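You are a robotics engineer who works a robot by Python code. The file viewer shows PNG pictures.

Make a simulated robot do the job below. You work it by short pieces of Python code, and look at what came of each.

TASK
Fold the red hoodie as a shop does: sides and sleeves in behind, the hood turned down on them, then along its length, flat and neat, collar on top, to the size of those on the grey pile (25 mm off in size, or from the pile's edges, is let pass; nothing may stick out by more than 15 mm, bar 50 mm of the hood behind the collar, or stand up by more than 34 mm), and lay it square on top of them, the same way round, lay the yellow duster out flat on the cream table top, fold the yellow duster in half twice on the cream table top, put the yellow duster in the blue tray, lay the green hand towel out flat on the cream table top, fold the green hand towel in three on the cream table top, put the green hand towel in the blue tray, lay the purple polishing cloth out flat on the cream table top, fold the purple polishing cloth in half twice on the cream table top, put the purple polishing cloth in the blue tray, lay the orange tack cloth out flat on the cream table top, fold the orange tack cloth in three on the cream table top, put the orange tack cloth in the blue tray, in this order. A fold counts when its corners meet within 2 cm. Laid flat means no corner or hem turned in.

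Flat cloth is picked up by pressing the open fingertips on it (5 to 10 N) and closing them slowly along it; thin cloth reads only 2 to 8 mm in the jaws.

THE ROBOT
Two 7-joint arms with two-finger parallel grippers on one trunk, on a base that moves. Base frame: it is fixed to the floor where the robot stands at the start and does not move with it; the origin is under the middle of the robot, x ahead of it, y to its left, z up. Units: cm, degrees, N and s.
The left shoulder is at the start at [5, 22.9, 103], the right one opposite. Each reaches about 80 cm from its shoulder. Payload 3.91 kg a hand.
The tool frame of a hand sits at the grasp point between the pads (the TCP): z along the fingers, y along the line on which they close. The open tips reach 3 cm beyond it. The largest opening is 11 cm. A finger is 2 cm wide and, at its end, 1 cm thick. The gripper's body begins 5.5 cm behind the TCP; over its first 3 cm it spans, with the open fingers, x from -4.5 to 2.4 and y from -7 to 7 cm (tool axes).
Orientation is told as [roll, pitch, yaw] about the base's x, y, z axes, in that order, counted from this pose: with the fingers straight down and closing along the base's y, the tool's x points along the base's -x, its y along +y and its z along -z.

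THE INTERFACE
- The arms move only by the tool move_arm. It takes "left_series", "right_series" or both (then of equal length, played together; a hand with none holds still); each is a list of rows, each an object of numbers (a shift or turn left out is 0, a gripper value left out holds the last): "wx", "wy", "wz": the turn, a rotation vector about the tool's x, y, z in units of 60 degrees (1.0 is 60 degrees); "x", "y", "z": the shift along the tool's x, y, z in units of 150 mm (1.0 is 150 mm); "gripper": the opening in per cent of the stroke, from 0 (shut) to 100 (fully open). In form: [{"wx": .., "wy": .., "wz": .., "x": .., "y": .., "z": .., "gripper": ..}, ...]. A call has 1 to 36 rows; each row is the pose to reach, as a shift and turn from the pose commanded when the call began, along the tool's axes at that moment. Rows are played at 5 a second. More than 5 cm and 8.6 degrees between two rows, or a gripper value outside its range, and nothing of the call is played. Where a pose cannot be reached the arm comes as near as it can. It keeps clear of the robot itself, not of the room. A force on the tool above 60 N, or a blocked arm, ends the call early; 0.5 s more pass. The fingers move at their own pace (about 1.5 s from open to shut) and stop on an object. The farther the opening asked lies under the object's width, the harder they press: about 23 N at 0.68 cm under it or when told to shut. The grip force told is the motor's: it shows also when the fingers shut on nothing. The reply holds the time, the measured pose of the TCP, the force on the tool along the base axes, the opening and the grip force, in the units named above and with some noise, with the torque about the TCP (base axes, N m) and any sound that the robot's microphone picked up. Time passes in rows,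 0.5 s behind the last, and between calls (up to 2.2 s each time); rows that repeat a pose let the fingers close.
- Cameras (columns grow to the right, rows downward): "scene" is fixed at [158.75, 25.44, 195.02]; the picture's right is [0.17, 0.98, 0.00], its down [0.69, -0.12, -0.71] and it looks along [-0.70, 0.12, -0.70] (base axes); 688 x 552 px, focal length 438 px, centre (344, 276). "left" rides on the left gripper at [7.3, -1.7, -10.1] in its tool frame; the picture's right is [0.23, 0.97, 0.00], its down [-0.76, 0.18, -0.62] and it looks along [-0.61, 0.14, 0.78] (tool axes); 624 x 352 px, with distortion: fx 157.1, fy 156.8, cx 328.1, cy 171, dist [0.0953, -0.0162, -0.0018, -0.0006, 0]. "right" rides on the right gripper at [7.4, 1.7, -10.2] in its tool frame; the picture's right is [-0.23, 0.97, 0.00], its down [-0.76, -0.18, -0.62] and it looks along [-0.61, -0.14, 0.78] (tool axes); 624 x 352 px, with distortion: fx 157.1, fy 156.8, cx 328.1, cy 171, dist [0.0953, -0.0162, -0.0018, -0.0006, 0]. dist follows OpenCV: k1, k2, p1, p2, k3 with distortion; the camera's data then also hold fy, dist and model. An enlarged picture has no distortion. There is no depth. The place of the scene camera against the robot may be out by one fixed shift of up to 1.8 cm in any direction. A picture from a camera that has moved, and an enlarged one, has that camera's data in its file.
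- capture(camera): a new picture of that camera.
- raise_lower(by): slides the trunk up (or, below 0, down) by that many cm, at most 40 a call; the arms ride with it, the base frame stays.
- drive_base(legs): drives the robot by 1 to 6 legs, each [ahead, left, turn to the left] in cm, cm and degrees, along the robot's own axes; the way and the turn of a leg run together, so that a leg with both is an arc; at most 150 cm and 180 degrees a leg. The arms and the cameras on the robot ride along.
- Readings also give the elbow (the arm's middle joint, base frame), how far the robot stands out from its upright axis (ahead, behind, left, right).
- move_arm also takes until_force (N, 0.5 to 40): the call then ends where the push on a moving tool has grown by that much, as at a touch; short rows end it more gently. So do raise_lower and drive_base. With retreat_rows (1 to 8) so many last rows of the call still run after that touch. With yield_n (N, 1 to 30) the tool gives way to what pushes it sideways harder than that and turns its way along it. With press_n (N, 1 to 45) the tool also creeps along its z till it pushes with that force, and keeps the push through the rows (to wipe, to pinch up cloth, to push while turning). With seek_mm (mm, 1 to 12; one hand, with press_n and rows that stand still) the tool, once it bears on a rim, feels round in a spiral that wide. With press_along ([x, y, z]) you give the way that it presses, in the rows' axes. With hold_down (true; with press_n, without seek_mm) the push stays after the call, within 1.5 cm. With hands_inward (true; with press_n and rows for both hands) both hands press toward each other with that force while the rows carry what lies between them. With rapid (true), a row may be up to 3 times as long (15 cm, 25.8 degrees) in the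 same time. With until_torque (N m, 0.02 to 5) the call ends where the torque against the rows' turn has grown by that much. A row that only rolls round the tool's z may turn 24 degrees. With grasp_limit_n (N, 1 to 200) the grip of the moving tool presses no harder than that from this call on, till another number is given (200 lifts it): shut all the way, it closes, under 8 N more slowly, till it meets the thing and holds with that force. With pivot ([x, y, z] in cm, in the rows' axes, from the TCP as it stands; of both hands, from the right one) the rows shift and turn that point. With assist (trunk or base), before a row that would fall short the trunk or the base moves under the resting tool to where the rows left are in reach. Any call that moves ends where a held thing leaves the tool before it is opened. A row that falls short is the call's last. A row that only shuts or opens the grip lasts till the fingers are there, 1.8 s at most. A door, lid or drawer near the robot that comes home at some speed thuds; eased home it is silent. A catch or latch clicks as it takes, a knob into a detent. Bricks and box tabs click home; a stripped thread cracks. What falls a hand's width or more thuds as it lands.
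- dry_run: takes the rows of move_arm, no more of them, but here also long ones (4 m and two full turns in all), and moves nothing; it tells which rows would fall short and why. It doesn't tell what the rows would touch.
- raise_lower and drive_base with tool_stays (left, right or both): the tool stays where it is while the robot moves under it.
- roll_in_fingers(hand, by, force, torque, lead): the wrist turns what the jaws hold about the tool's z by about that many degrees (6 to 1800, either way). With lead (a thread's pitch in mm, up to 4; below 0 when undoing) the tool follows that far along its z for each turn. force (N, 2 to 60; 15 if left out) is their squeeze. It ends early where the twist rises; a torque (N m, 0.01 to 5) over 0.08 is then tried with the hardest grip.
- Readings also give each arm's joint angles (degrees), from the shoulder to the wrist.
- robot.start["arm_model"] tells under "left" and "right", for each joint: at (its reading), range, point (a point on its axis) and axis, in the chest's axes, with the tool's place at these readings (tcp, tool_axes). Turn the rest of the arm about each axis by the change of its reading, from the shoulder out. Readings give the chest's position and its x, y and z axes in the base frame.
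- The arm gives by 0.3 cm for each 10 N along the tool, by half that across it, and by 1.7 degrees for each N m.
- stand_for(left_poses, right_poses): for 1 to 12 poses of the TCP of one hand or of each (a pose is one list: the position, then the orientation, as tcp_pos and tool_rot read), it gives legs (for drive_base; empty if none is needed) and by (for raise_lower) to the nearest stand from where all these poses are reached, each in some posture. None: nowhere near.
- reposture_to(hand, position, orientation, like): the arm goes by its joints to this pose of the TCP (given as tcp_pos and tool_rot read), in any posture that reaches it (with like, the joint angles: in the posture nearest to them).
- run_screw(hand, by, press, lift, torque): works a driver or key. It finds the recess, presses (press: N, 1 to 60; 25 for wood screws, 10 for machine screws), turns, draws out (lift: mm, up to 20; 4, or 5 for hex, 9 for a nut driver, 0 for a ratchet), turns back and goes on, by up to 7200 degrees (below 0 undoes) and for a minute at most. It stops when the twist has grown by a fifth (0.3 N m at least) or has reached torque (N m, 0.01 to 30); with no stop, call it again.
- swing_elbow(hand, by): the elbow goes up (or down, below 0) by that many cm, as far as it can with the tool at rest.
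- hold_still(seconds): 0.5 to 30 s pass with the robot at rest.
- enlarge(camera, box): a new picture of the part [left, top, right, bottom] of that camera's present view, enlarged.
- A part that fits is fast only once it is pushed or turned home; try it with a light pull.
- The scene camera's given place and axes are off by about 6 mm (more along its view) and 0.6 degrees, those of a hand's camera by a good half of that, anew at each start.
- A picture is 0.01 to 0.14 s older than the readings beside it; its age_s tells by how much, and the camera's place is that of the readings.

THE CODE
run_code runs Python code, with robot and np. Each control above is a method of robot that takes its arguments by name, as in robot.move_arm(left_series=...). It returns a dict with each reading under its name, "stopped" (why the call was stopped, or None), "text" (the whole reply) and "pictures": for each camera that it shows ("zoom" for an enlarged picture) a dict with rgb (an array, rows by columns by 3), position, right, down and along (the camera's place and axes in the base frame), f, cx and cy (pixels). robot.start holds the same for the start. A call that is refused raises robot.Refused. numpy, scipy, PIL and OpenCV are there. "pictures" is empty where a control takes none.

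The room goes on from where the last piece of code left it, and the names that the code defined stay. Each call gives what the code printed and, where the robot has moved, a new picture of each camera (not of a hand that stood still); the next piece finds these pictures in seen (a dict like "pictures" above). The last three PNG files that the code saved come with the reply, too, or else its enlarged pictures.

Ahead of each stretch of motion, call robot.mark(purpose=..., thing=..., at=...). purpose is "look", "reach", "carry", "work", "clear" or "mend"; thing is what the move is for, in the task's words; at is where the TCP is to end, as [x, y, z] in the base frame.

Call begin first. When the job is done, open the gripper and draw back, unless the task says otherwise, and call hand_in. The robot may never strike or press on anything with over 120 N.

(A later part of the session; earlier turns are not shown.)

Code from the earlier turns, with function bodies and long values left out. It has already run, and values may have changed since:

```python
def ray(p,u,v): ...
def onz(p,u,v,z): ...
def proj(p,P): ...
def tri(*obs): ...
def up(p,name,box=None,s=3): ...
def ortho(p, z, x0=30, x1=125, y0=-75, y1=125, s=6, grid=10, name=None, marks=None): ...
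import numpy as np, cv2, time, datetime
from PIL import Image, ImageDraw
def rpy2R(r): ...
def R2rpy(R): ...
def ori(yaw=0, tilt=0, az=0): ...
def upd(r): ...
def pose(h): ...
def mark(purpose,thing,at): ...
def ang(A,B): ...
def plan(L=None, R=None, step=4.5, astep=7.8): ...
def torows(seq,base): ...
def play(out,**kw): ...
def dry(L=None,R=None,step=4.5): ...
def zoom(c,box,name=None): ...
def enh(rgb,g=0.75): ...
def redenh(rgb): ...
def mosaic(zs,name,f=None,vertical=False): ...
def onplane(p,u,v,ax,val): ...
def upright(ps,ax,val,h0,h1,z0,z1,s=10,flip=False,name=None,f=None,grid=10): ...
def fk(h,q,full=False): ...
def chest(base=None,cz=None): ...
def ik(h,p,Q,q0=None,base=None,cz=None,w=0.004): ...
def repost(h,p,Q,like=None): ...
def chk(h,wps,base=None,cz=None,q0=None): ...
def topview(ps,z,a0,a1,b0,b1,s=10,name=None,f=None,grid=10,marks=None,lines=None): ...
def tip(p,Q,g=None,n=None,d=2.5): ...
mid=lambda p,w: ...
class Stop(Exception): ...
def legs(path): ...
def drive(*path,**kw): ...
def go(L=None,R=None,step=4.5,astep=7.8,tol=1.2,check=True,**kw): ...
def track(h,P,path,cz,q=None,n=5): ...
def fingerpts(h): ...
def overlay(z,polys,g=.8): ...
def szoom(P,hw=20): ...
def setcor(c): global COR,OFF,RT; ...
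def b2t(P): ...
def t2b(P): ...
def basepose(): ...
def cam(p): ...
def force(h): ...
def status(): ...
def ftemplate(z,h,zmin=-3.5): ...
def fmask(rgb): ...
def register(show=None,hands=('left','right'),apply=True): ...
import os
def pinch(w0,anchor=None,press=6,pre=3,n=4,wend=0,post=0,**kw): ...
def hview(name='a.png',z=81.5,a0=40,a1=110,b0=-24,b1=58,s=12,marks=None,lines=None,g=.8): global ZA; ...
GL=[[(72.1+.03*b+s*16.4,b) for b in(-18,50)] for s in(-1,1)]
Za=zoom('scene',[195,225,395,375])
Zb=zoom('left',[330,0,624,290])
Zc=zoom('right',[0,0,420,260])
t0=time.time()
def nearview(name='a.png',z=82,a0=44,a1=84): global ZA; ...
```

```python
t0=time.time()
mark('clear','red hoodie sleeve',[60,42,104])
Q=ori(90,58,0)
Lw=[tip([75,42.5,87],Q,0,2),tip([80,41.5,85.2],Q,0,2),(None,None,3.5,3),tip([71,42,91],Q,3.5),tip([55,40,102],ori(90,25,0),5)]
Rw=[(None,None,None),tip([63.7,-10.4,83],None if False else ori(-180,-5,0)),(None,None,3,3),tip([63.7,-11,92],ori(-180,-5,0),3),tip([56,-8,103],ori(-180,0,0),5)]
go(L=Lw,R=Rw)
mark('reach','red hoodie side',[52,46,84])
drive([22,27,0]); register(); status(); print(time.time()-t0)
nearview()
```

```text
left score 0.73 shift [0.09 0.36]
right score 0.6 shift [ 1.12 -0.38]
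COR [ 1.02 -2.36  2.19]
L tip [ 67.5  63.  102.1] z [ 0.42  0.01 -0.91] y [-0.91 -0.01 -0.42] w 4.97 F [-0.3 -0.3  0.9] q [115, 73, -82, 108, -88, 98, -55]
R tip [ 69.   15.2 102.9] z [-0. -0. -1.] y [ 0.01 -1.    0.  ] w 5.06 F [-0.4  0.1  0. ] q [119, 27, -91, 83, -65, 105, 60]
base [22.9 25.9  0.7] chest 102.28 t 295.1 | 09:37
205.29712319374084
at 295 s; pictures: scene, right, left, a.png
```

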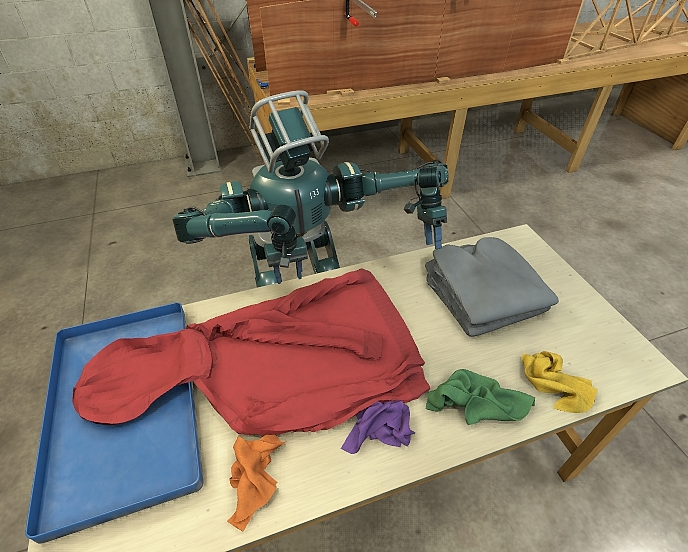

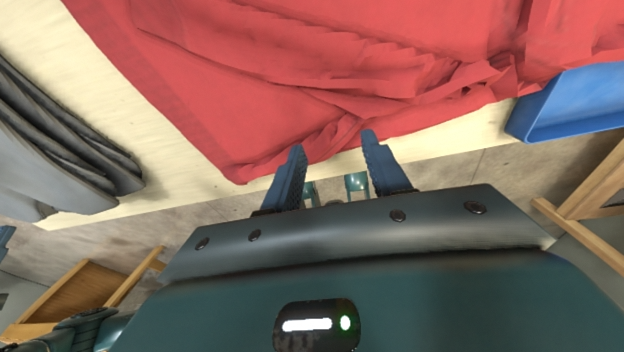

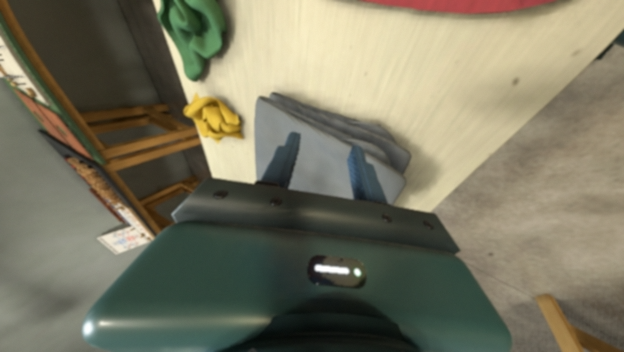

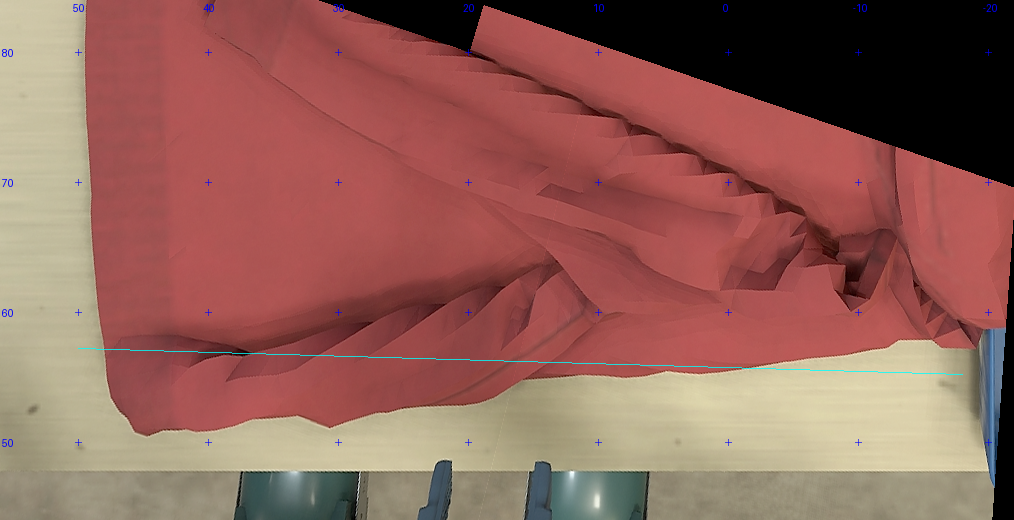

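```python
t0=time.time()
go(L=[tip([54,44,90],ori(90,-5,0),5.5)]); status()
Zl=zoom('left',[190,0,470,190]); Zr=zoom('right',[190,60,450,200]); mosaic([Zl,Zr],'b.png',lambda x:enh(x,.9),True)
Zs=zoom('scene',[280,250,400,330]);Image.fromarray(enh(Zs['rgb'],.9)).save('a.png')
```

```text
L tip [53.9 43.9 90.2] z [-0.09  0.   -1.  ] y [-1.   -0.01  0.09] w 5.48 F [-0.6 -0.2  0. ] q [105, 52, -87, 128, -68, 97, -13]
R tip [ 69.   15.1 102.9] z [-0. -0. -1.] y [ 0.01 -1.    0.  ] w 5.06 F [ 0.4 -0.   0.4] q [118, 27, -91, 84, -66, 105, 60]
base [22.9 26.   0.7] chest 102.44 t 296.8 | 09:37
at 297 s; pictures: scene, left, b.png, a.png
```

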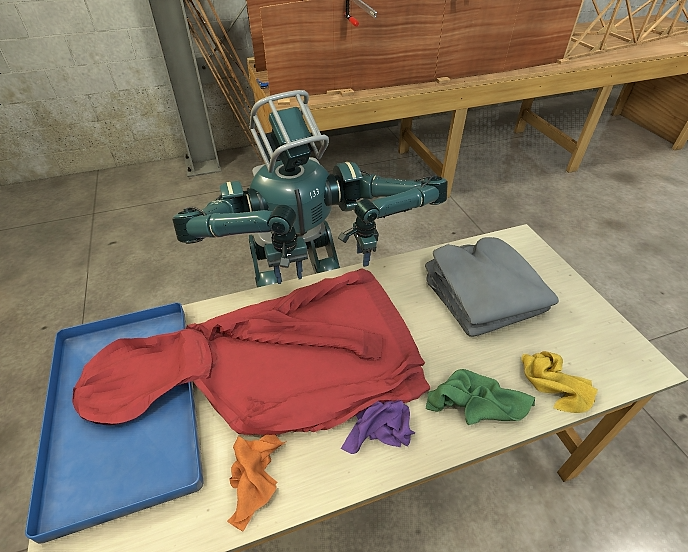

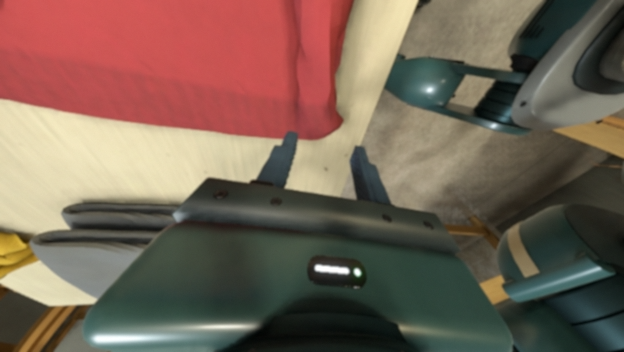

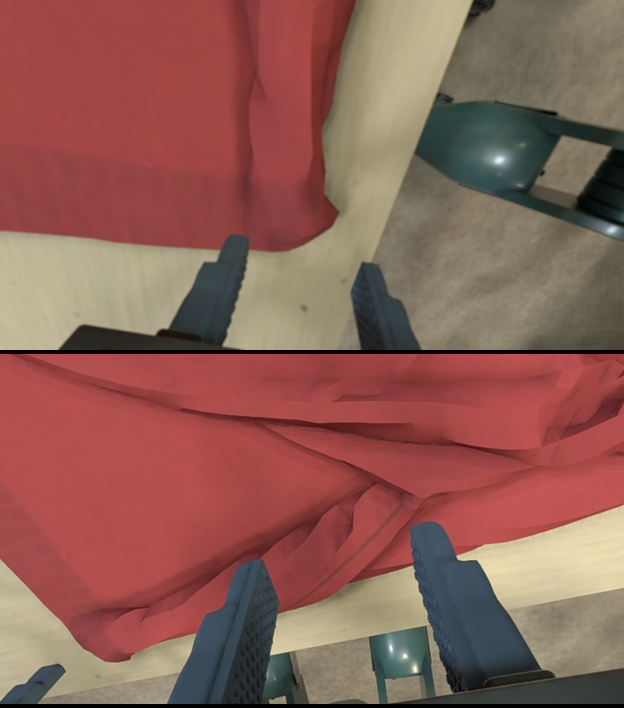

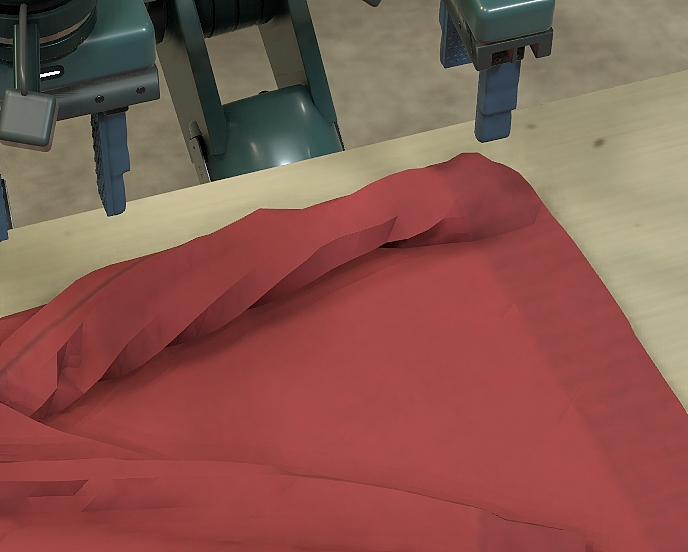

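```python
t0=time.time()
print([onz(Zl,*p,z).round(1) for p,z in(((338,215),82),((325,180),82),((245,200),81),((290,250),81))])
mark('work','red hoodie side',[60,45,85])
go(L=[tip([54.2,44.3,84.5],ori(90,0,0),8.5,d=3),tip([54.2,44.3,80.9],ori(90,0,0),8.5,2,d=3)])
r=pinch({'left':8.5},{'left':[1,0,0]},n=6,post=1); status()
go(L=[tip([60,44.5,83],ori(90,42,-150),0)]); status(); print(time.time()-t0)
nearview()
```

```text
[array([51.1, 44. , 82. ]), array([52.6, 41.9, 82. ]), array([57.4, 44.6, 81. ]), array([53.7, 47.7, 81. ])]
L tip [58.  44.2 81.1] z [ 0.01 -0.01 -1.  ] y [-1.    0.   -0.01] w 0.82 F [ 0.6 -1.6  5.9] q [95, 53, -95, 127, -89, 87, -17]
R tip [ 69.   15.1 102.9] z [-0. -0. -1.] y [ 0.01 -1.   -0.  ] w 5.06 F [-0.1  0.   0. ] q [119, 27, -91, 83, -65, 105, 60]
base [22.9 26.   0.7] chest 102.3 t 301.1 | 09:39
L tip [60.  44.3 82.5] z [-0.58 -0.33 -0.74] y [-0.8   0.11  0.59] w 0.78 F [-0.9  0.  -0.5] q [85, 48, -90, 92, -53, 99, -45]
R tip [ 69.   15.1 102.9] z [-0. -0. -1.] y [ 0.01 -1.    0.  ] w 5.06 F [ 0.5  0.1 -0.4] q [119, 27, -91, 83, -65, 105, 60]
base [22.9 26.   0.7] chest 102.3 t 302.8 | 09:40
125.85152745246887
at 303 s; pictures: scene, left, a.png
```

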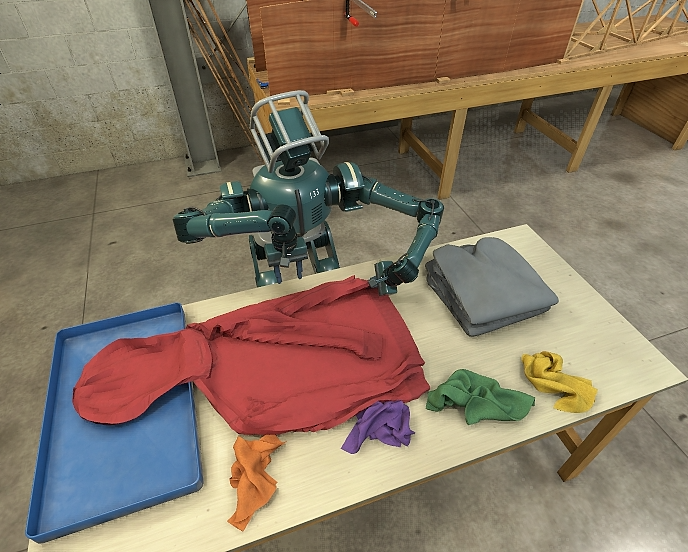

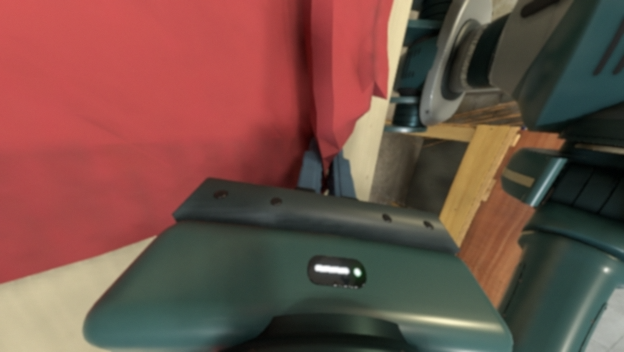

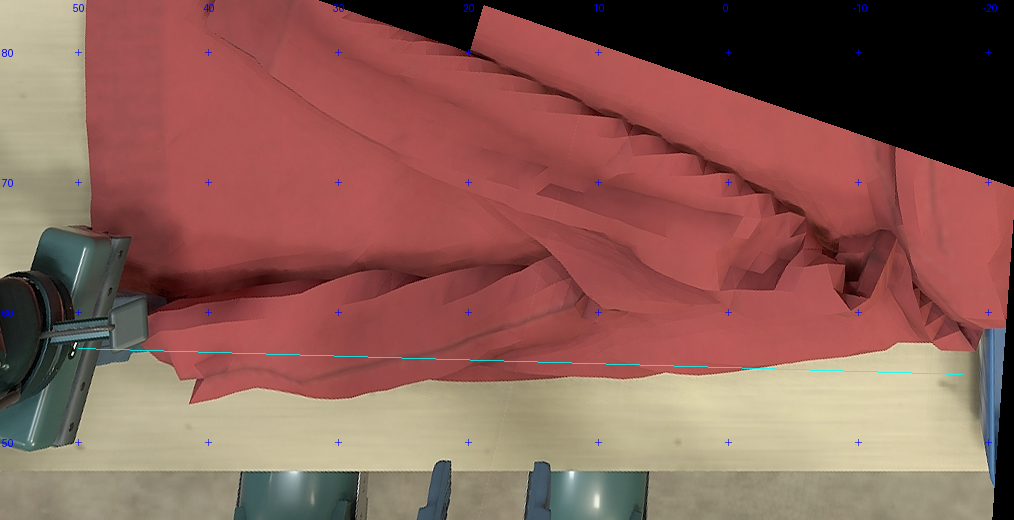

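```python
Zl=zoom('left',[230,0,450,170]); Zr=zoom('right',[200,70,400,190]); mosaic([Zl,Zr],'b.png',lambda x:enh(x,.9),True)
Zs=zoom('scene',[290,255,410,335]);Image.fromarray(enh(Zs['rgb'],.9)).save('a.png')
hview('c.png',z=81.5,s=10,lines=GL)
```

```text
at 303 s; pictures: b.png, a.png, c.png
```

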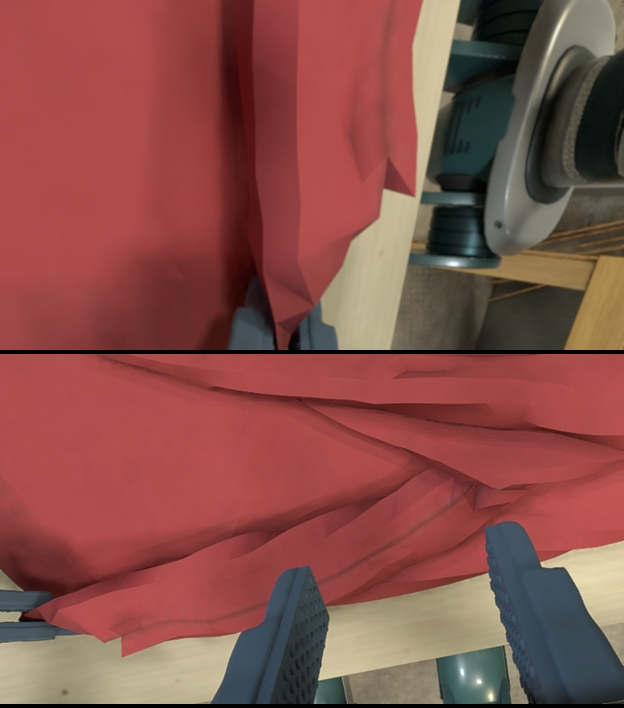

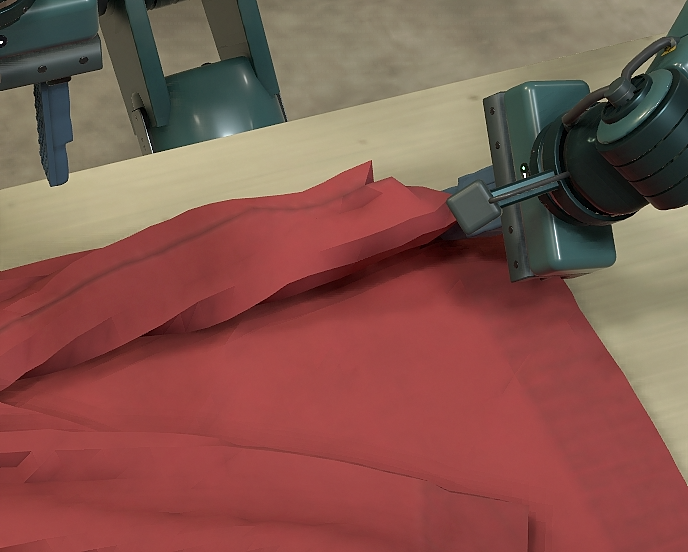

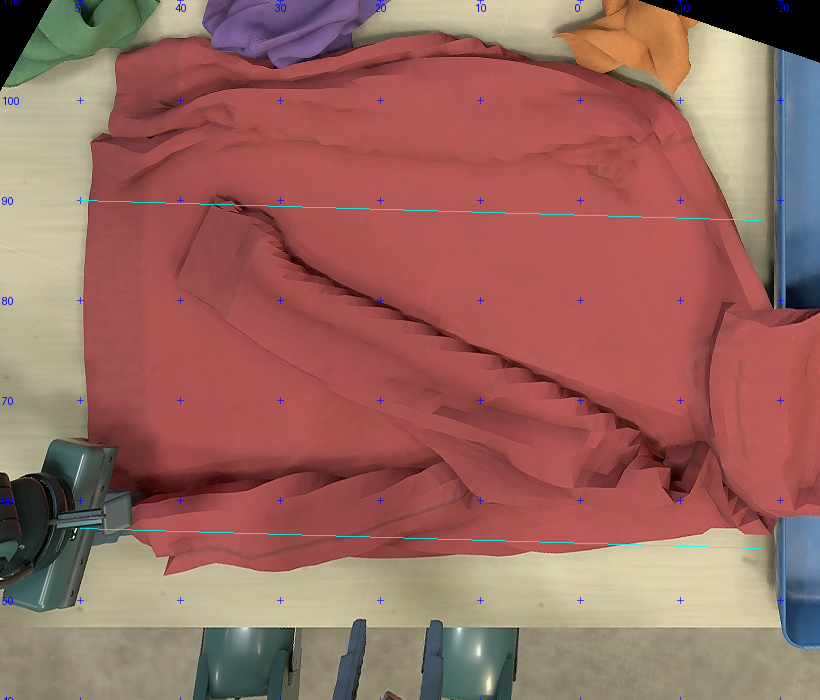

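```python
print(tri((Zs,371,161),(Zl,413,195),(Zr,123,301)))
Rw=[tip([62,24,96],ori(-225,5,0),5.5),tip([55,30,88],ori(-270,5,90),5.5),tip([55,30,81.3],ori(-270,5,90),5.5),tip([62.5,30,84],ori(-270,20,150)),tip([79,30,82],ori(-245,10,45)),tip([62,32,87],ori(-270,10,90))]
chk('right',Rw)
```

```text
(array([57.13258537, 39.83340282, 85.90443107]), [0.28, 0.38, 0.12])
r [62. 24. 98.] [122  20 -97 104 -65  87 127] err 0.0 elbow [ 54.  -5. 118.]
r [55. 30. 90.] [ 140    3 -122  113  -43   50  169] err 0.0 elbow [ 49.   3. 125.]
r [55. 30. 84.] [ 138   -5 -131  114  -43   37  169] err 0.0 elbow [ 50.   8. 124.]
r [63. 30. 86.] [ 120    5 -126   88  -32   63  145] err 0.0 elbow [ 56.   2. 117.]
r [79. 30. 84.] [ 113   -3 -130   65  -49   58  116] err 0.0 elbow [ 57.   6. 113.]
r [62. 32. 89.] [ 136    0 -129  100  -35   47  154] err 0.0 elbow [ 51.   5. 124.]
at 303 s; pictures: none, as the robot has not moved
```

```python
def tricurve(p1,pts,p2,poly):
    poly=np.array(poly,float);D=np.concatenate([np.linspace(poly[i],poly[i+1],25) for i in range(len(poly)-1)])
    for u,v in pts:
        rs=[tri((p1,u,v),(p2,*d)) for d in D];k=int(np.argmin([r[1][0] for r in rs]));print((u,v),rs[k][0].round(1),rs[k][1],D[k].round())
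print('seam');tricurve(Zs,[(330,202),(260,208),(200,236),(150,262),(60,303),(5,330)],Zr,[(120,272),(200,270),(270,250),(330,228),(410,183),(470,135)])
print('inner ridge');tricurve(Zs,[(420,216),(335,245),(285,278),(220,292),(150,337),(60,355)],Zr,[(50,258),(130,232),(215,200),(280,178),(360,142),(430,112)])
```

```text
seam
(330, 202) [59.2 36.4 85.7] [0.02, 0.02] [150. 271.]
(260, 208) [59.  32.  86.5] [0.03, 0.03] [200. 270.]
(200, 236) [58.2 28.4 84.5] [0.0, 0.0] [255. 254.]
(150, 262) [57.8 25.3 82.9] [0.01, 0.01] [298. 240.]
(60, 303) [59.6 19.1 83.2] [0.05, 0.05] [367. 207.]
(5, 330) [61.1 15.4 83.8] [0.01, 0.01] [410. 183.]
inner ridge
(420, 216) [62.3 41.1 86. ] [0.01, 0.01] [ 70. 252.]
(335, 245) [62.9 35.4 86. ] [0.01, 0.01] [134. 231.]
(285, 278) [62.7 32.4 84. ] [0.06, 0.06] [183. 212.]
(220, 292) [63.7 27.9 85.3] [0.02, 0.02] [229. 195.]
(150, 337) [63.3 23.7 82.5] [0.06, 0.06] [293. 172.]
(60, 355) [65.5 17.7 85.4] [0.0, 0.0] [363. 141.]
at 303 s; pictures: none, as the robot has not moved
```

```python
t0=time.time()
print([onz(Zl,*p,z).round(1) for p,z in(((415,100),84),((418,20),83),((413,195),85.9))])
Q=ori(-115,8,65)
mark('reach','red hoodie sleeve',[82.3,31,85])
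go(R=[tip([79,28,90],Q,6.5),tip([82.3,31,85],Q,6.5,d=3),tip([82.3,31,81.4],Q,6.5,2,d=3),(None,None,0,1)]); status()
go(R=[tip([80,31,88.5],ori(-110,10,70),0,3)]); status(); print(time.time()-t0)
```

```text
[array([56. , 36.1, 84. ]), array([55.3, 33.1, 83. ]), array([57.8, 39.7, 85.9])]
L tip [60.  44.5 82.8] z [-0.58 -0.34 -0.74] y [-0.8   0.11  0.58] w 0.78 F [ 0.1 -0.5  0.1] q [85, 48, -90, 92, -53, 99, -45]
R tip [82.2 31.  82. ] z [ 0.06  0.13 -0.99] y [ 0.91 -0.42 -0.  ] w 0.91 F [ 0.1  0.1 -0.3] q [92, -5, -93, 40, -83, 82, -19]
base [22.9 26.   0.7] chest 102.3 t 308.0 | 09:44
L tip [60.  44.5 82.8] z [-0.58 -0.34 -0.74] y [-0.8   0.11  0.58] w 0.78 F [ 0.1 -0.7 -0.7] q [85, 48, -90, 92, -53, 99, -45]
R tip [80.1 31.  88.4] z [ 0.06  0.16 -0.99] y [ 0.94 -0.35  0.  ] w 0.9 F [-0.2 -0.4 -0.8] q [98, 0, -90, 51, -81, 86, -18]
base [22.9 26.   0.7] chest 102.29 t 309.1 | 09:45
146.34055519104004
at 309 s; pictures: scene, right
```

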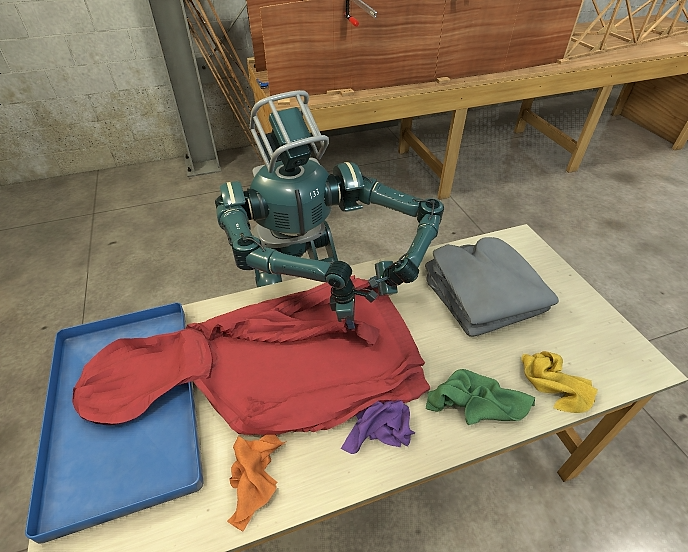

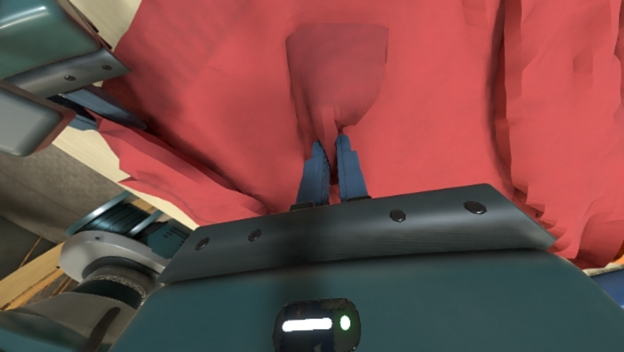

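```python
t0=time.time()
mark('work','red hoodie sleeve',[62,32,87])
Q=ori(-90,16,90)
go(R=[tip([72,32.5,91.5],ori(-100,14,80),0),tip([61,33.5,91],Q,0),tip([61.5,33,86.5],Q,0,2),tip([62.5,33,84.3],Q,0,2)],step=3.5); status(); print(time.time()-t0)
Zl=zoom('left',[230,0,450,170]); Zr=zoom('right',[170,0,470,200]); mosaic([Zl,Zr],'b.png',lambda x:enh(x,.9),True)
nearview(z=83)
```

```text
L tip [60.  44.5 82.8] z [-0.58 -0.34 -0.74] y [-0.8   0.11  0.58] w 0.78 F [ 0.2 -0.5 -0.2] q [85, 48, -90, 92, -53, 99, -45]
R tip [62.5 32.9 84.4] z [-0.    0.28 -0.96] y [1.   0.01 0.  ] w 0.86 F [-0.8  1.3  1.1] q [94, 15, -90, 100, -85, 75, -4]
base [22.9 26.   0.7] chest 102.32 t 312.1 | 09:46
72.47417783737183
at 312 s; pictures: scene, right, b.png, a.png
```

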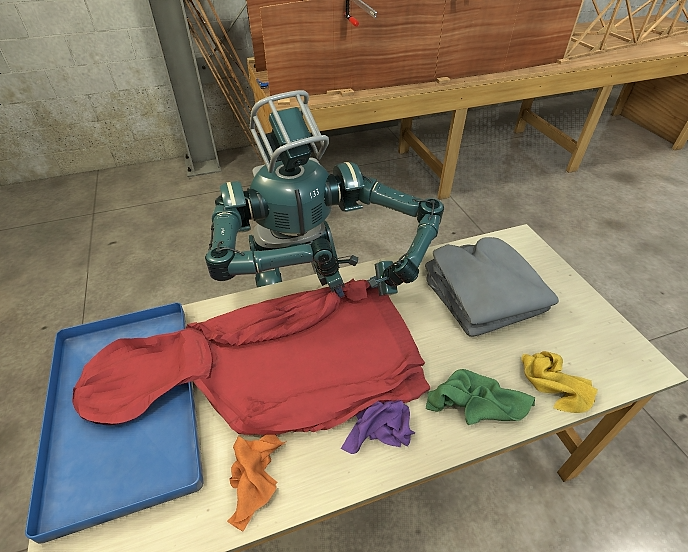

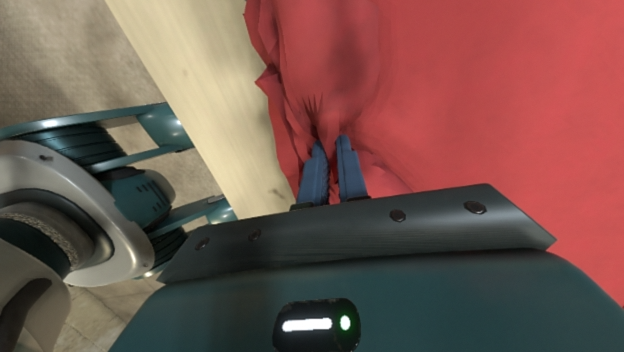

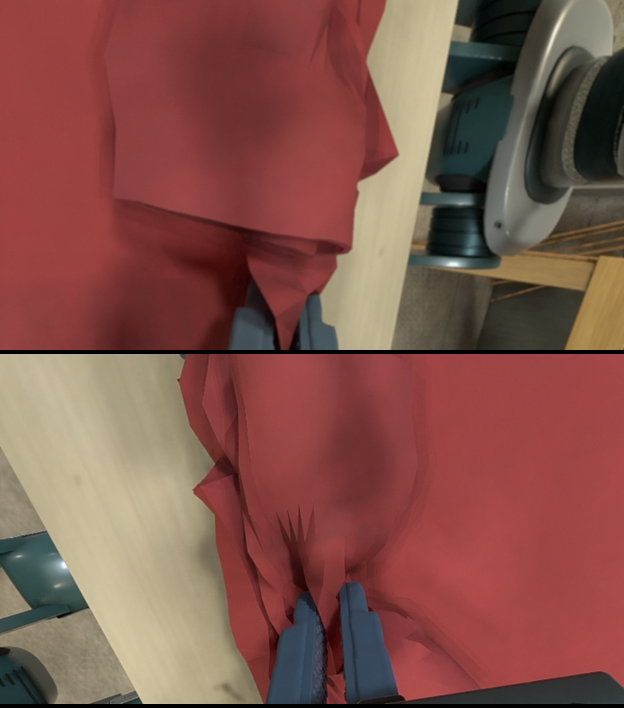

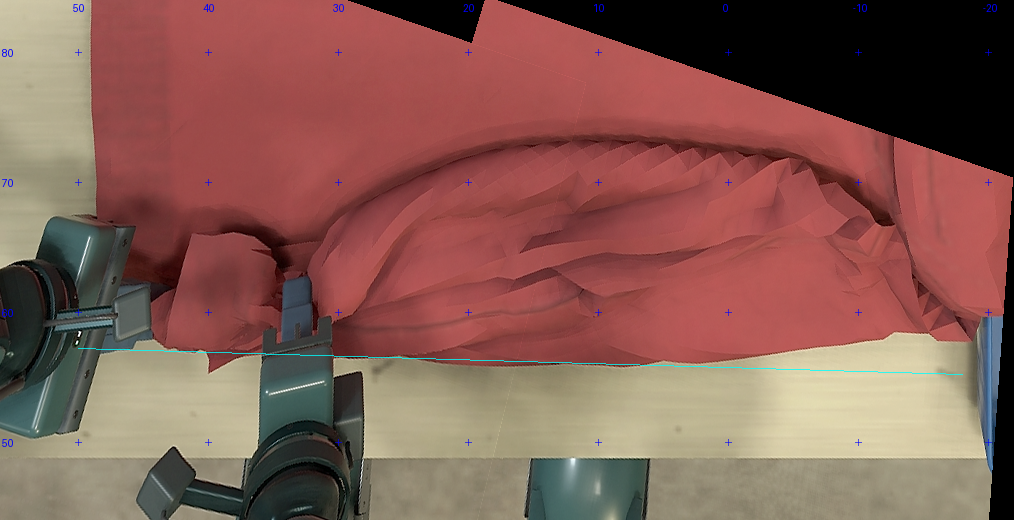

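```python
t0=time.time()
mark('clear','red hoodie sleeve',[66,20,102])
go(R=[tip([62.5,33,83.3],Q,0,1),(None,None,2.5,2),(None,None,4,2),tip([62.5,31.5,91],Q,4,3),tip([68,16,100],ori(-90,10,60),4)]); status(); print(time.time()-t0)
nearview(z=83)
```

```text
L tip [60.  44.5 82.8] z [-0.58 -0.34 -0.74] y [-0.8   0.11  0.58] w 0.78 F [ 0.2 -0.  -0.1] q [85, 48, -90, 92, -53, 99, -45]
R tip [67.8 16.  99.8] z [ 0.08  0.15 -0.98] y [ 1.   -0.01  0.08] w 4.04 F [ 1.3 -0.5  0.3] q [109, 35, -80, 97, -72, 98, -23]
base [22.9 26.   0.7] chest 102.3 t 315.8 | 09:48
68.72987699508667
at 316 s; pictures: scene, right, a.png
```

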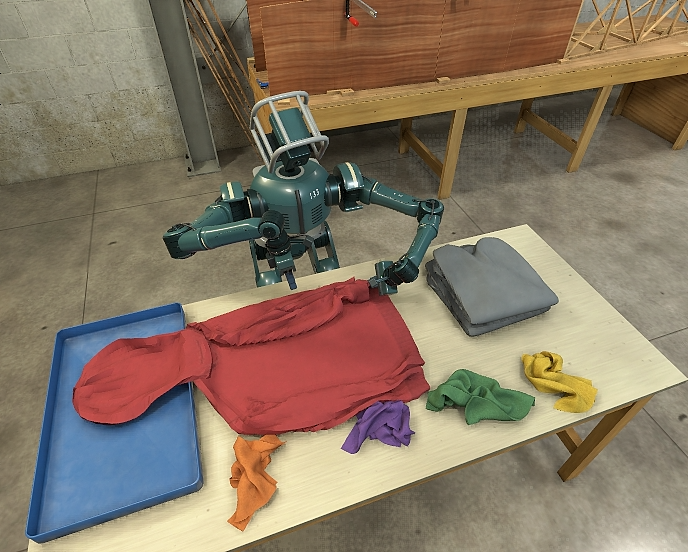

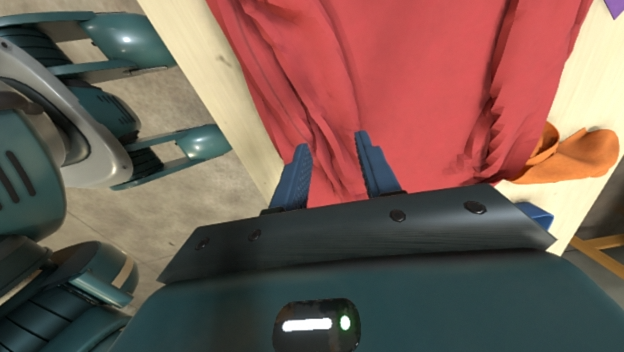

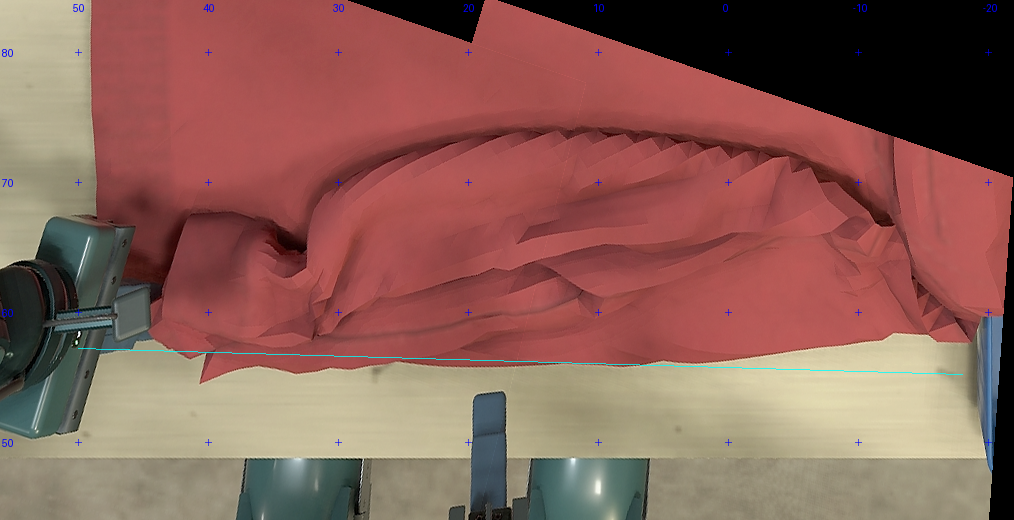

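```python
t0=time.time()
mark('clear','red hoodie side',[66,52,100])
pl,Ql=pose('left')
go(L=[(None,None,2,3),(pl+[1.5,5,1],None,2,4),([66,53,98],ori(90,10,-150),4)]); status(); print(time.time()-t0)
nearview(z=83)
```

```text
L tip [65.7 52.7 95.5] z [-0.15 -0.08 -0.99] y [-0.99  0.01  0.15] w 4.01 F [0.4 0.2 0.3] q [108, 53, -89, 95, -68, 108, -44]
R tip [67.8 16.  99.8] z [ 0.08  0.15 -0.99] y [ 1.   -0.01  0.08] w 4.04 F [0.2 0.1 0.2] q [109, 34, -80, 97, -72, 98, -23]
base [22.9 26.   0.7] chest 102.27 t 318.9 | 09:49
47.65111947059631
at 319 s; pictures: scene, left, a.png
```

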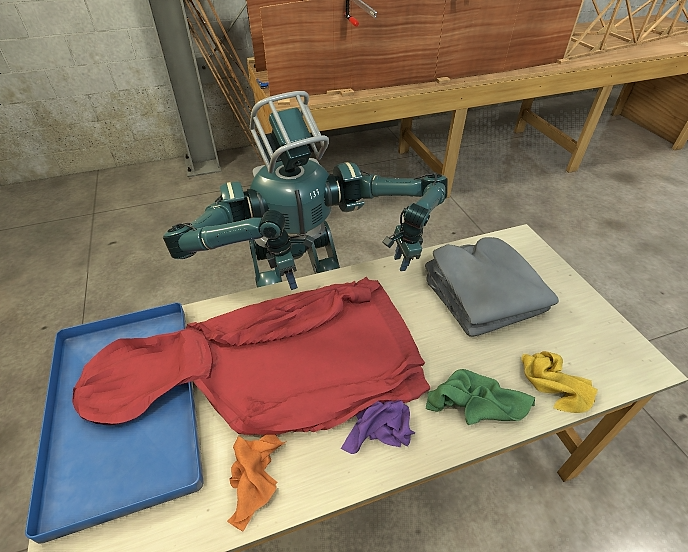

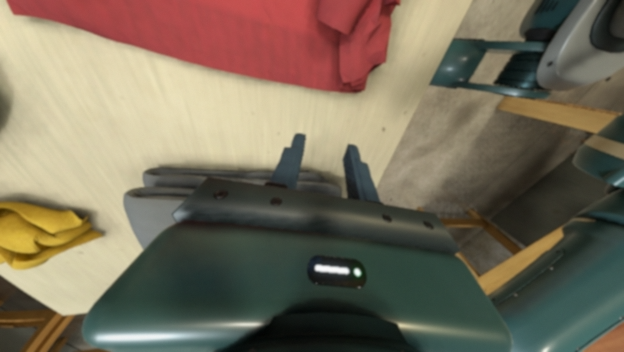

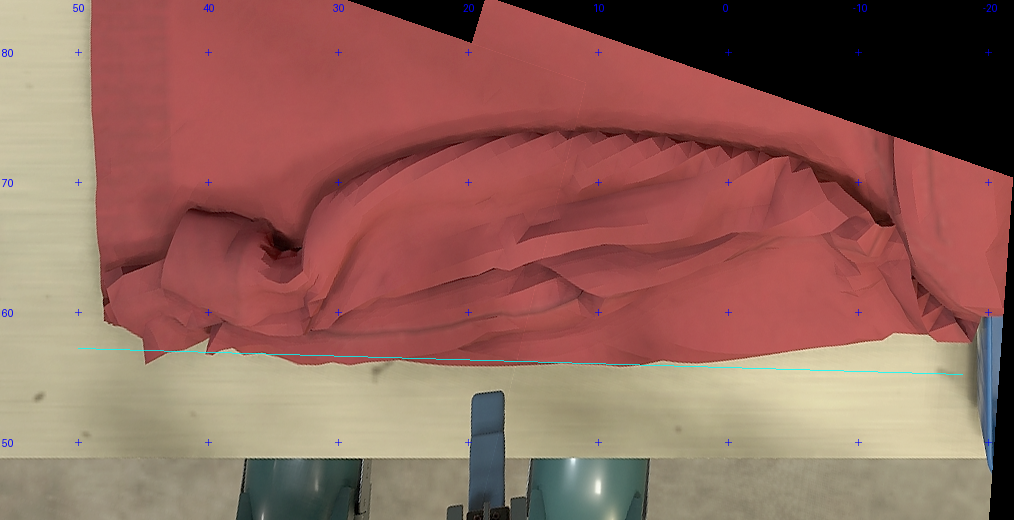

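```python
t0=time.time()
B=np.array([27.5,17.5,0.])
QL=ori(180,35,0);QR=ori(-180,20,0)
chk('left',[tip([103,43.5,81],QL,d=3)],B);chk('right',[tip([96.3,-9,81],QR,d=3)],B)
mark('reach','red hoodie side',[101,43.5,84])
drive(B); register()
go(L=[tip([100,43.5,89],QL,4.5)],R=[tip([95,-9,89],QR,5.5)]); status(); print(time.time()-t0)
Zl=zoom('left',[190,0,470,190]); Zr=zoom('right',[190,0,470,190])
topview([Zl],82,90,114,32,56,s=16,name='b.png',f=lambda x:enh(x,.9),grid=2);topview([Zr],82,84,108,-20,4,s=16,name='c.png',f=lambda x:enh(x,.9),grid=2)
def hcat(names,out):
    ims=[np.array(Image.open(n)) for n in names];H=max(i.shape[0] for i in ims)
    for n in names: os.remove(n)
    Image.fromarray(np.hstack([np.pad(i,((0,H-i.shape[0]),(0,4),(0,0))) for i in ims])).save(out)
hcat(['b.png','c.png'],'a.png')
```

```text
l [101.  44.  83.] [  89   25  -96   45 -100   52   25] err 0.0 elbow [ 62.  52. 102.]
r [95. -9. 84.] [ 91  30 -93  54 -96  70  25] err 0.0 elbow [ 61. -19. 103.]
left score 0.23 shift [-0.38  0.07]
right score 0.5 shift [-0.92 -0.4 ]
COR [ 0.05 -1.71  1.52]
L tip [100.   43.8  88.9] z [ 0.58 -0.   -0.82] y [-0. -1. -0.] w 4.46 F [ 0.7 -0.4 -0.6] q [97, 30, -95, 55, -100, 60, 29]
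R tip [94.9 -8.8 88.9] z [ 0.34 -0.   -0.94] y [ 0. -1.  0.] w 5.54 F [-1.  -0.9  0. ] q [97, 28, -90, 51, -95, 78, 22]
base [26.6 17.9 -0.9] chest 102.34 t 324.3 | 09:50
11.301275253295898
at 324 s; pictures: scene, right, left, a.png
```

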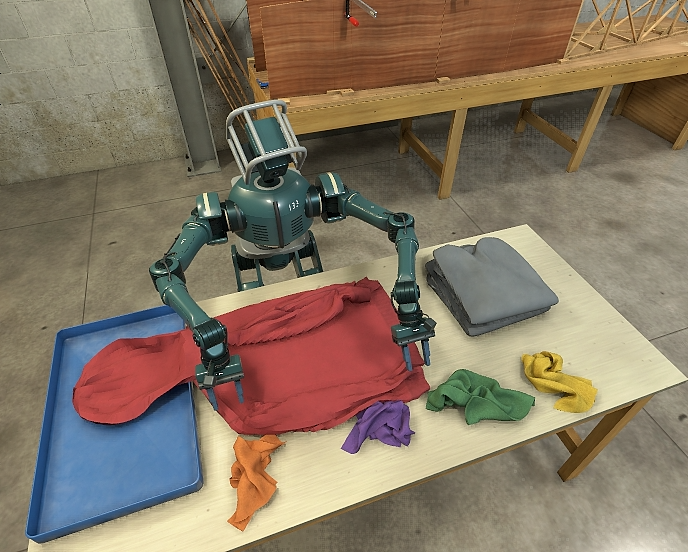

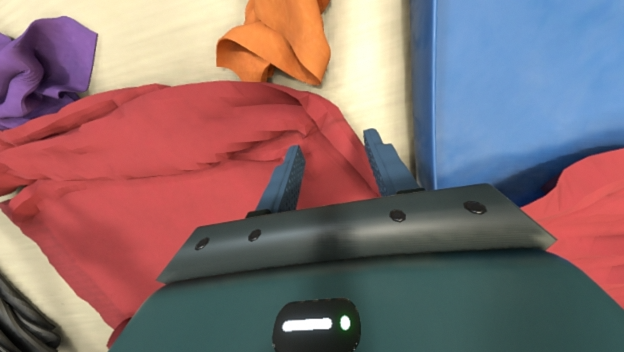

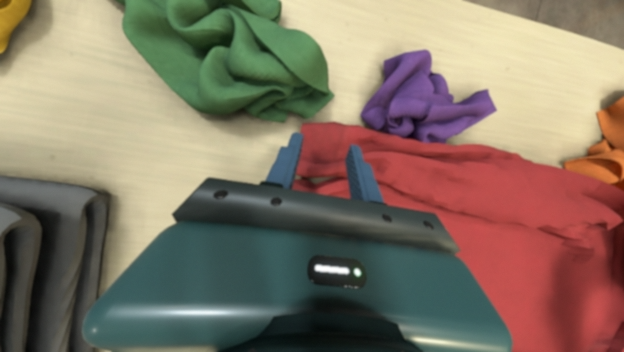

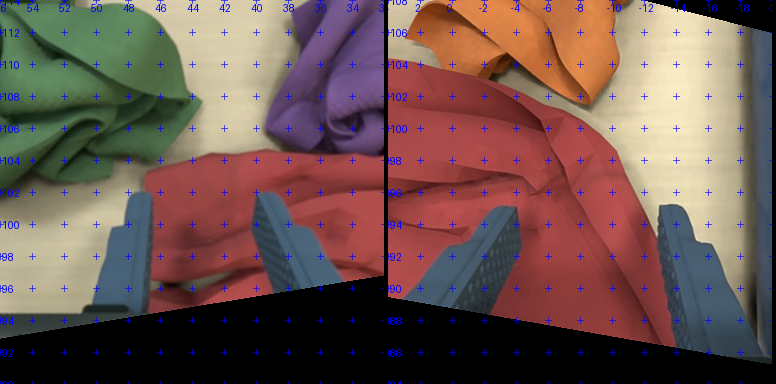

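```python
t0=time.time()
register()
go(L=[tip([102.2,43.2,83.5],QL,4.5,d=3),tip([102.2,43.2,81.2],QL,4.5,2,d=3)],R=[tip([96,-9.2,83.5],QR,6,d=3),tip([96,-9.2,81.0],QR,6,2,d=3)])
r=pinch({'left':4.5,'right':6},pre=3,n=4); status(); print(time.time()-t0)
```

```text
left score 0.59 shift [ 0.28 -0.11]
right score 0.77 shift [ 0.01 -0.78]
COR [ 0.13 -1.82  1.33]
L tip [102.3  43.1  81.3] z [ 0.58 -0.01 -0.82] y [-0.01 -1.    0.01] w 0.36 F [-0.9  0.   7. ] q [88, 25, -95, 44, -101, 52, 25]
R tip [96.2 -9.  81.3] z [ 0.35  0.01 -0.94] y [-0.   -1.   -0.01] w 0.81 F [-0.2  2.7  6.2] q [89, 26, -91, 46, -96, 70, 21]
base [26.7 17.7 -1.1] chest 102.38 t 333.4 | 09:53
178.3154354095459
at 333 s; pictures: scene, right, left, 267_zoom.png, 268_zoom.png
```

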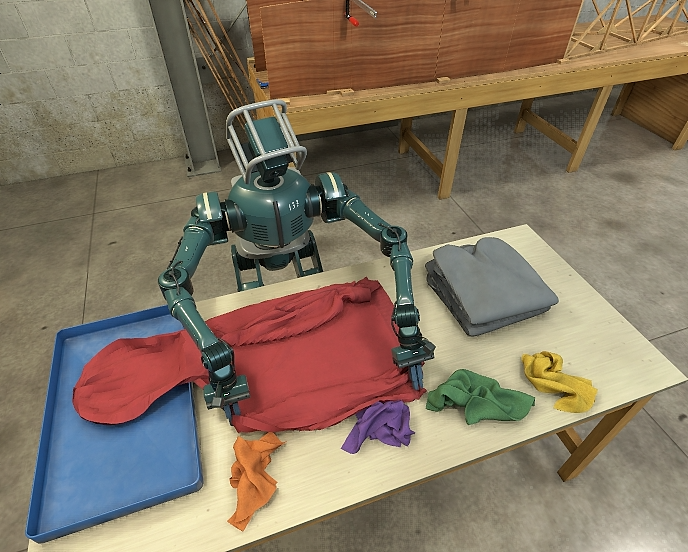

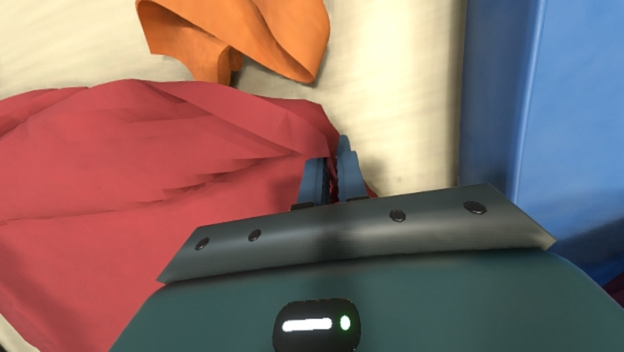

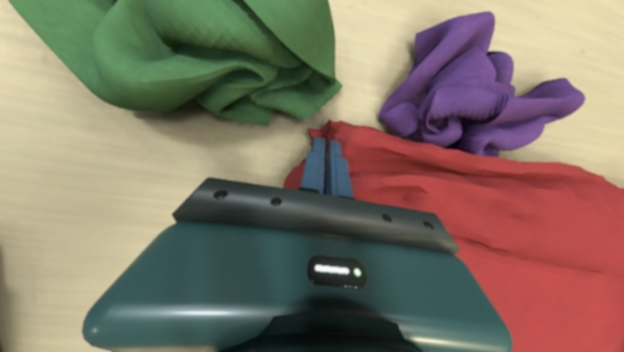

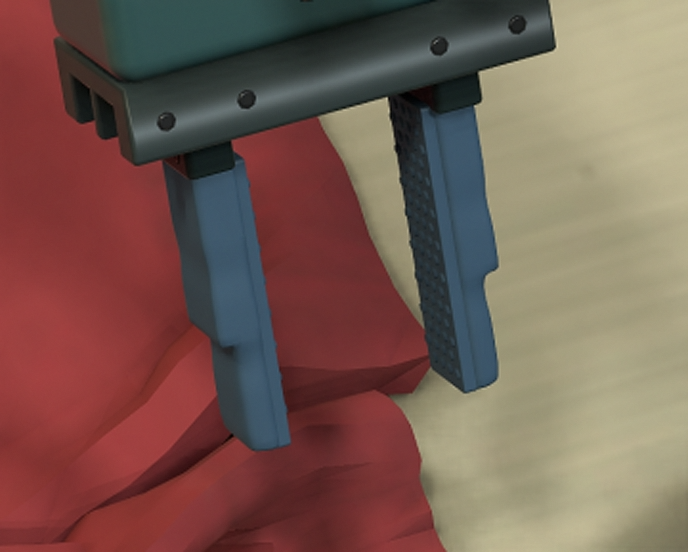

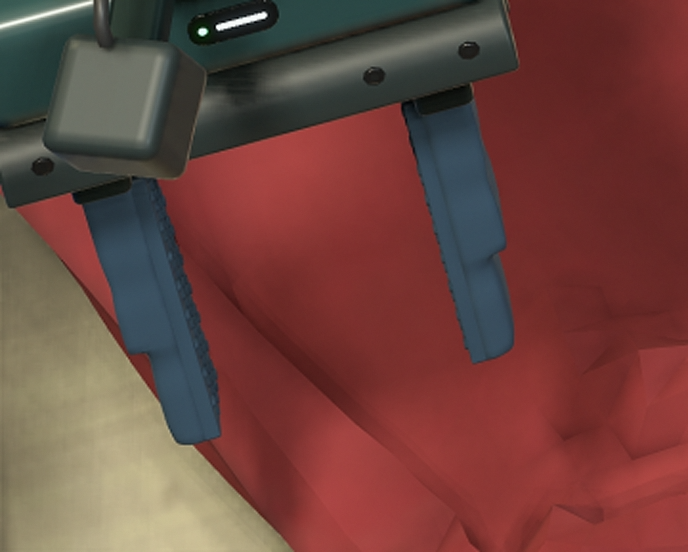

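```python
t0=time.time()
def nopic(): Image.new('RGB',(8,8)).save('none.png')
Lw=[tip([99,42.5,90],ori(180,35,0),0,3),tip([87,38,103],ori(180,35,0),0),tip([67,27,112],ori(180,35,0),0)]
Rw=[tip([94.5,-9.2,87.5],ori(-180,22,0),0,3),tip([87.5,-9.2,90],ori(-180,28,0),0),tip([81,-9.2,85],ori(-180,35,0),0)]
mark('work','red hoodie side',[79,-9,87])
go(L=Lw,R=Rw,step=3.5); status(); print(time.time()-t0)
hview(z=82,lines=GL,s=10)
```

```text
L tip [ 67.4  26.7 111.7] z [ 0.57  0.01 -0.82] y [ 0.01 -1.   -0.01] w 0.37 F [ 0.3 -0.3 -0.8] q [131, 32, -80, 110, -80, 102, 80]
R tip [81.2 -9.3 84.5] z [ 0.57 -0.   -0.82] y [-0. -1.  0.] w 0.7 F [0.2 0.1 0.2] q [93, 60, -94, 111, -118, 68, 57]
base [26.7 17.7 -1.1] chest 102.14 t 337.3 | 09:56
100.92359280586243
at 339 s; pictures: scene, right, left, a.png
```

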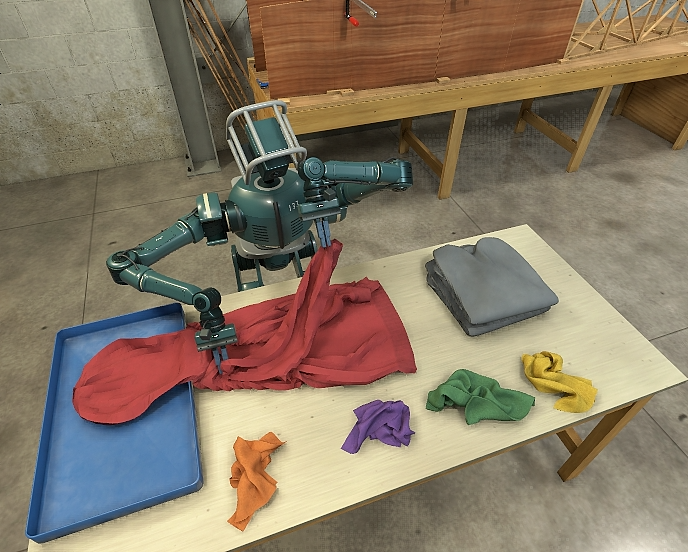

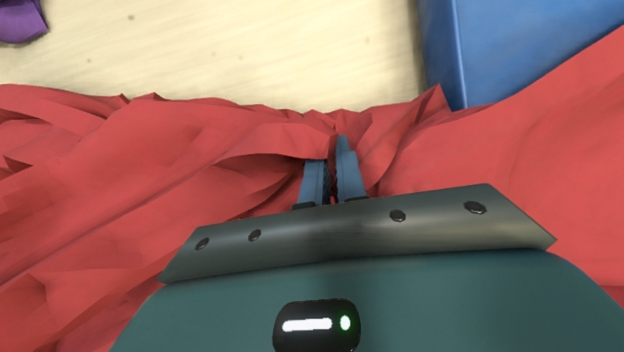

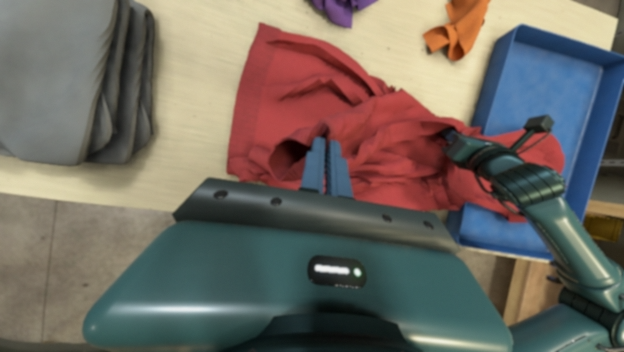

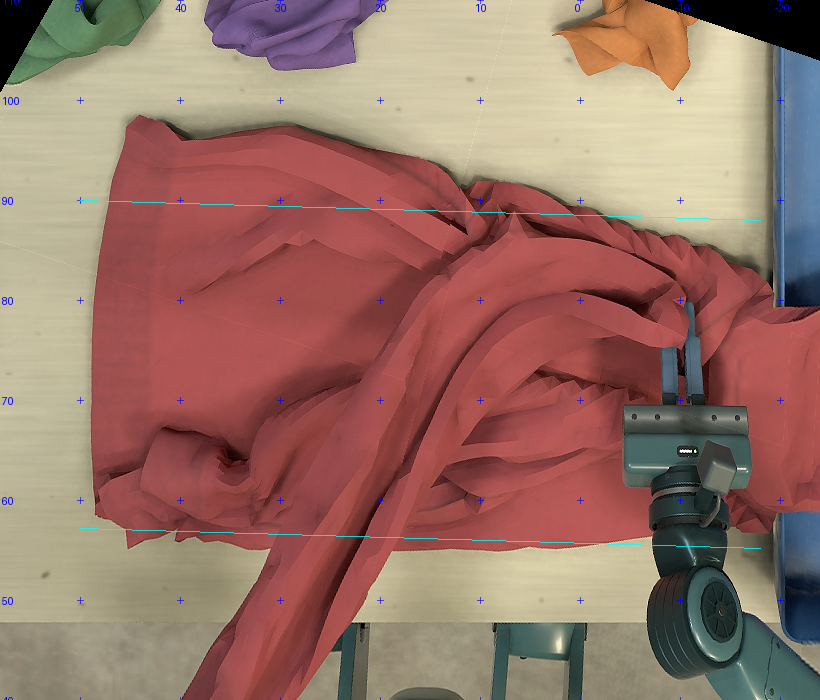

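```python
Zs=zoom('scene',[180,310,320,415]);Zs2=zoom('scene',[290,310,430,415]);mosaic([Zs,Zs2],'a.png',lambda x:enh(x,.85))
Zl=zoom('left',[210,0,480,190]);Image.fromarray(enh(Zl['rgb'],.9)).save('b.png')
```

```text
at 339 s; pictures: a.png, b.png
```

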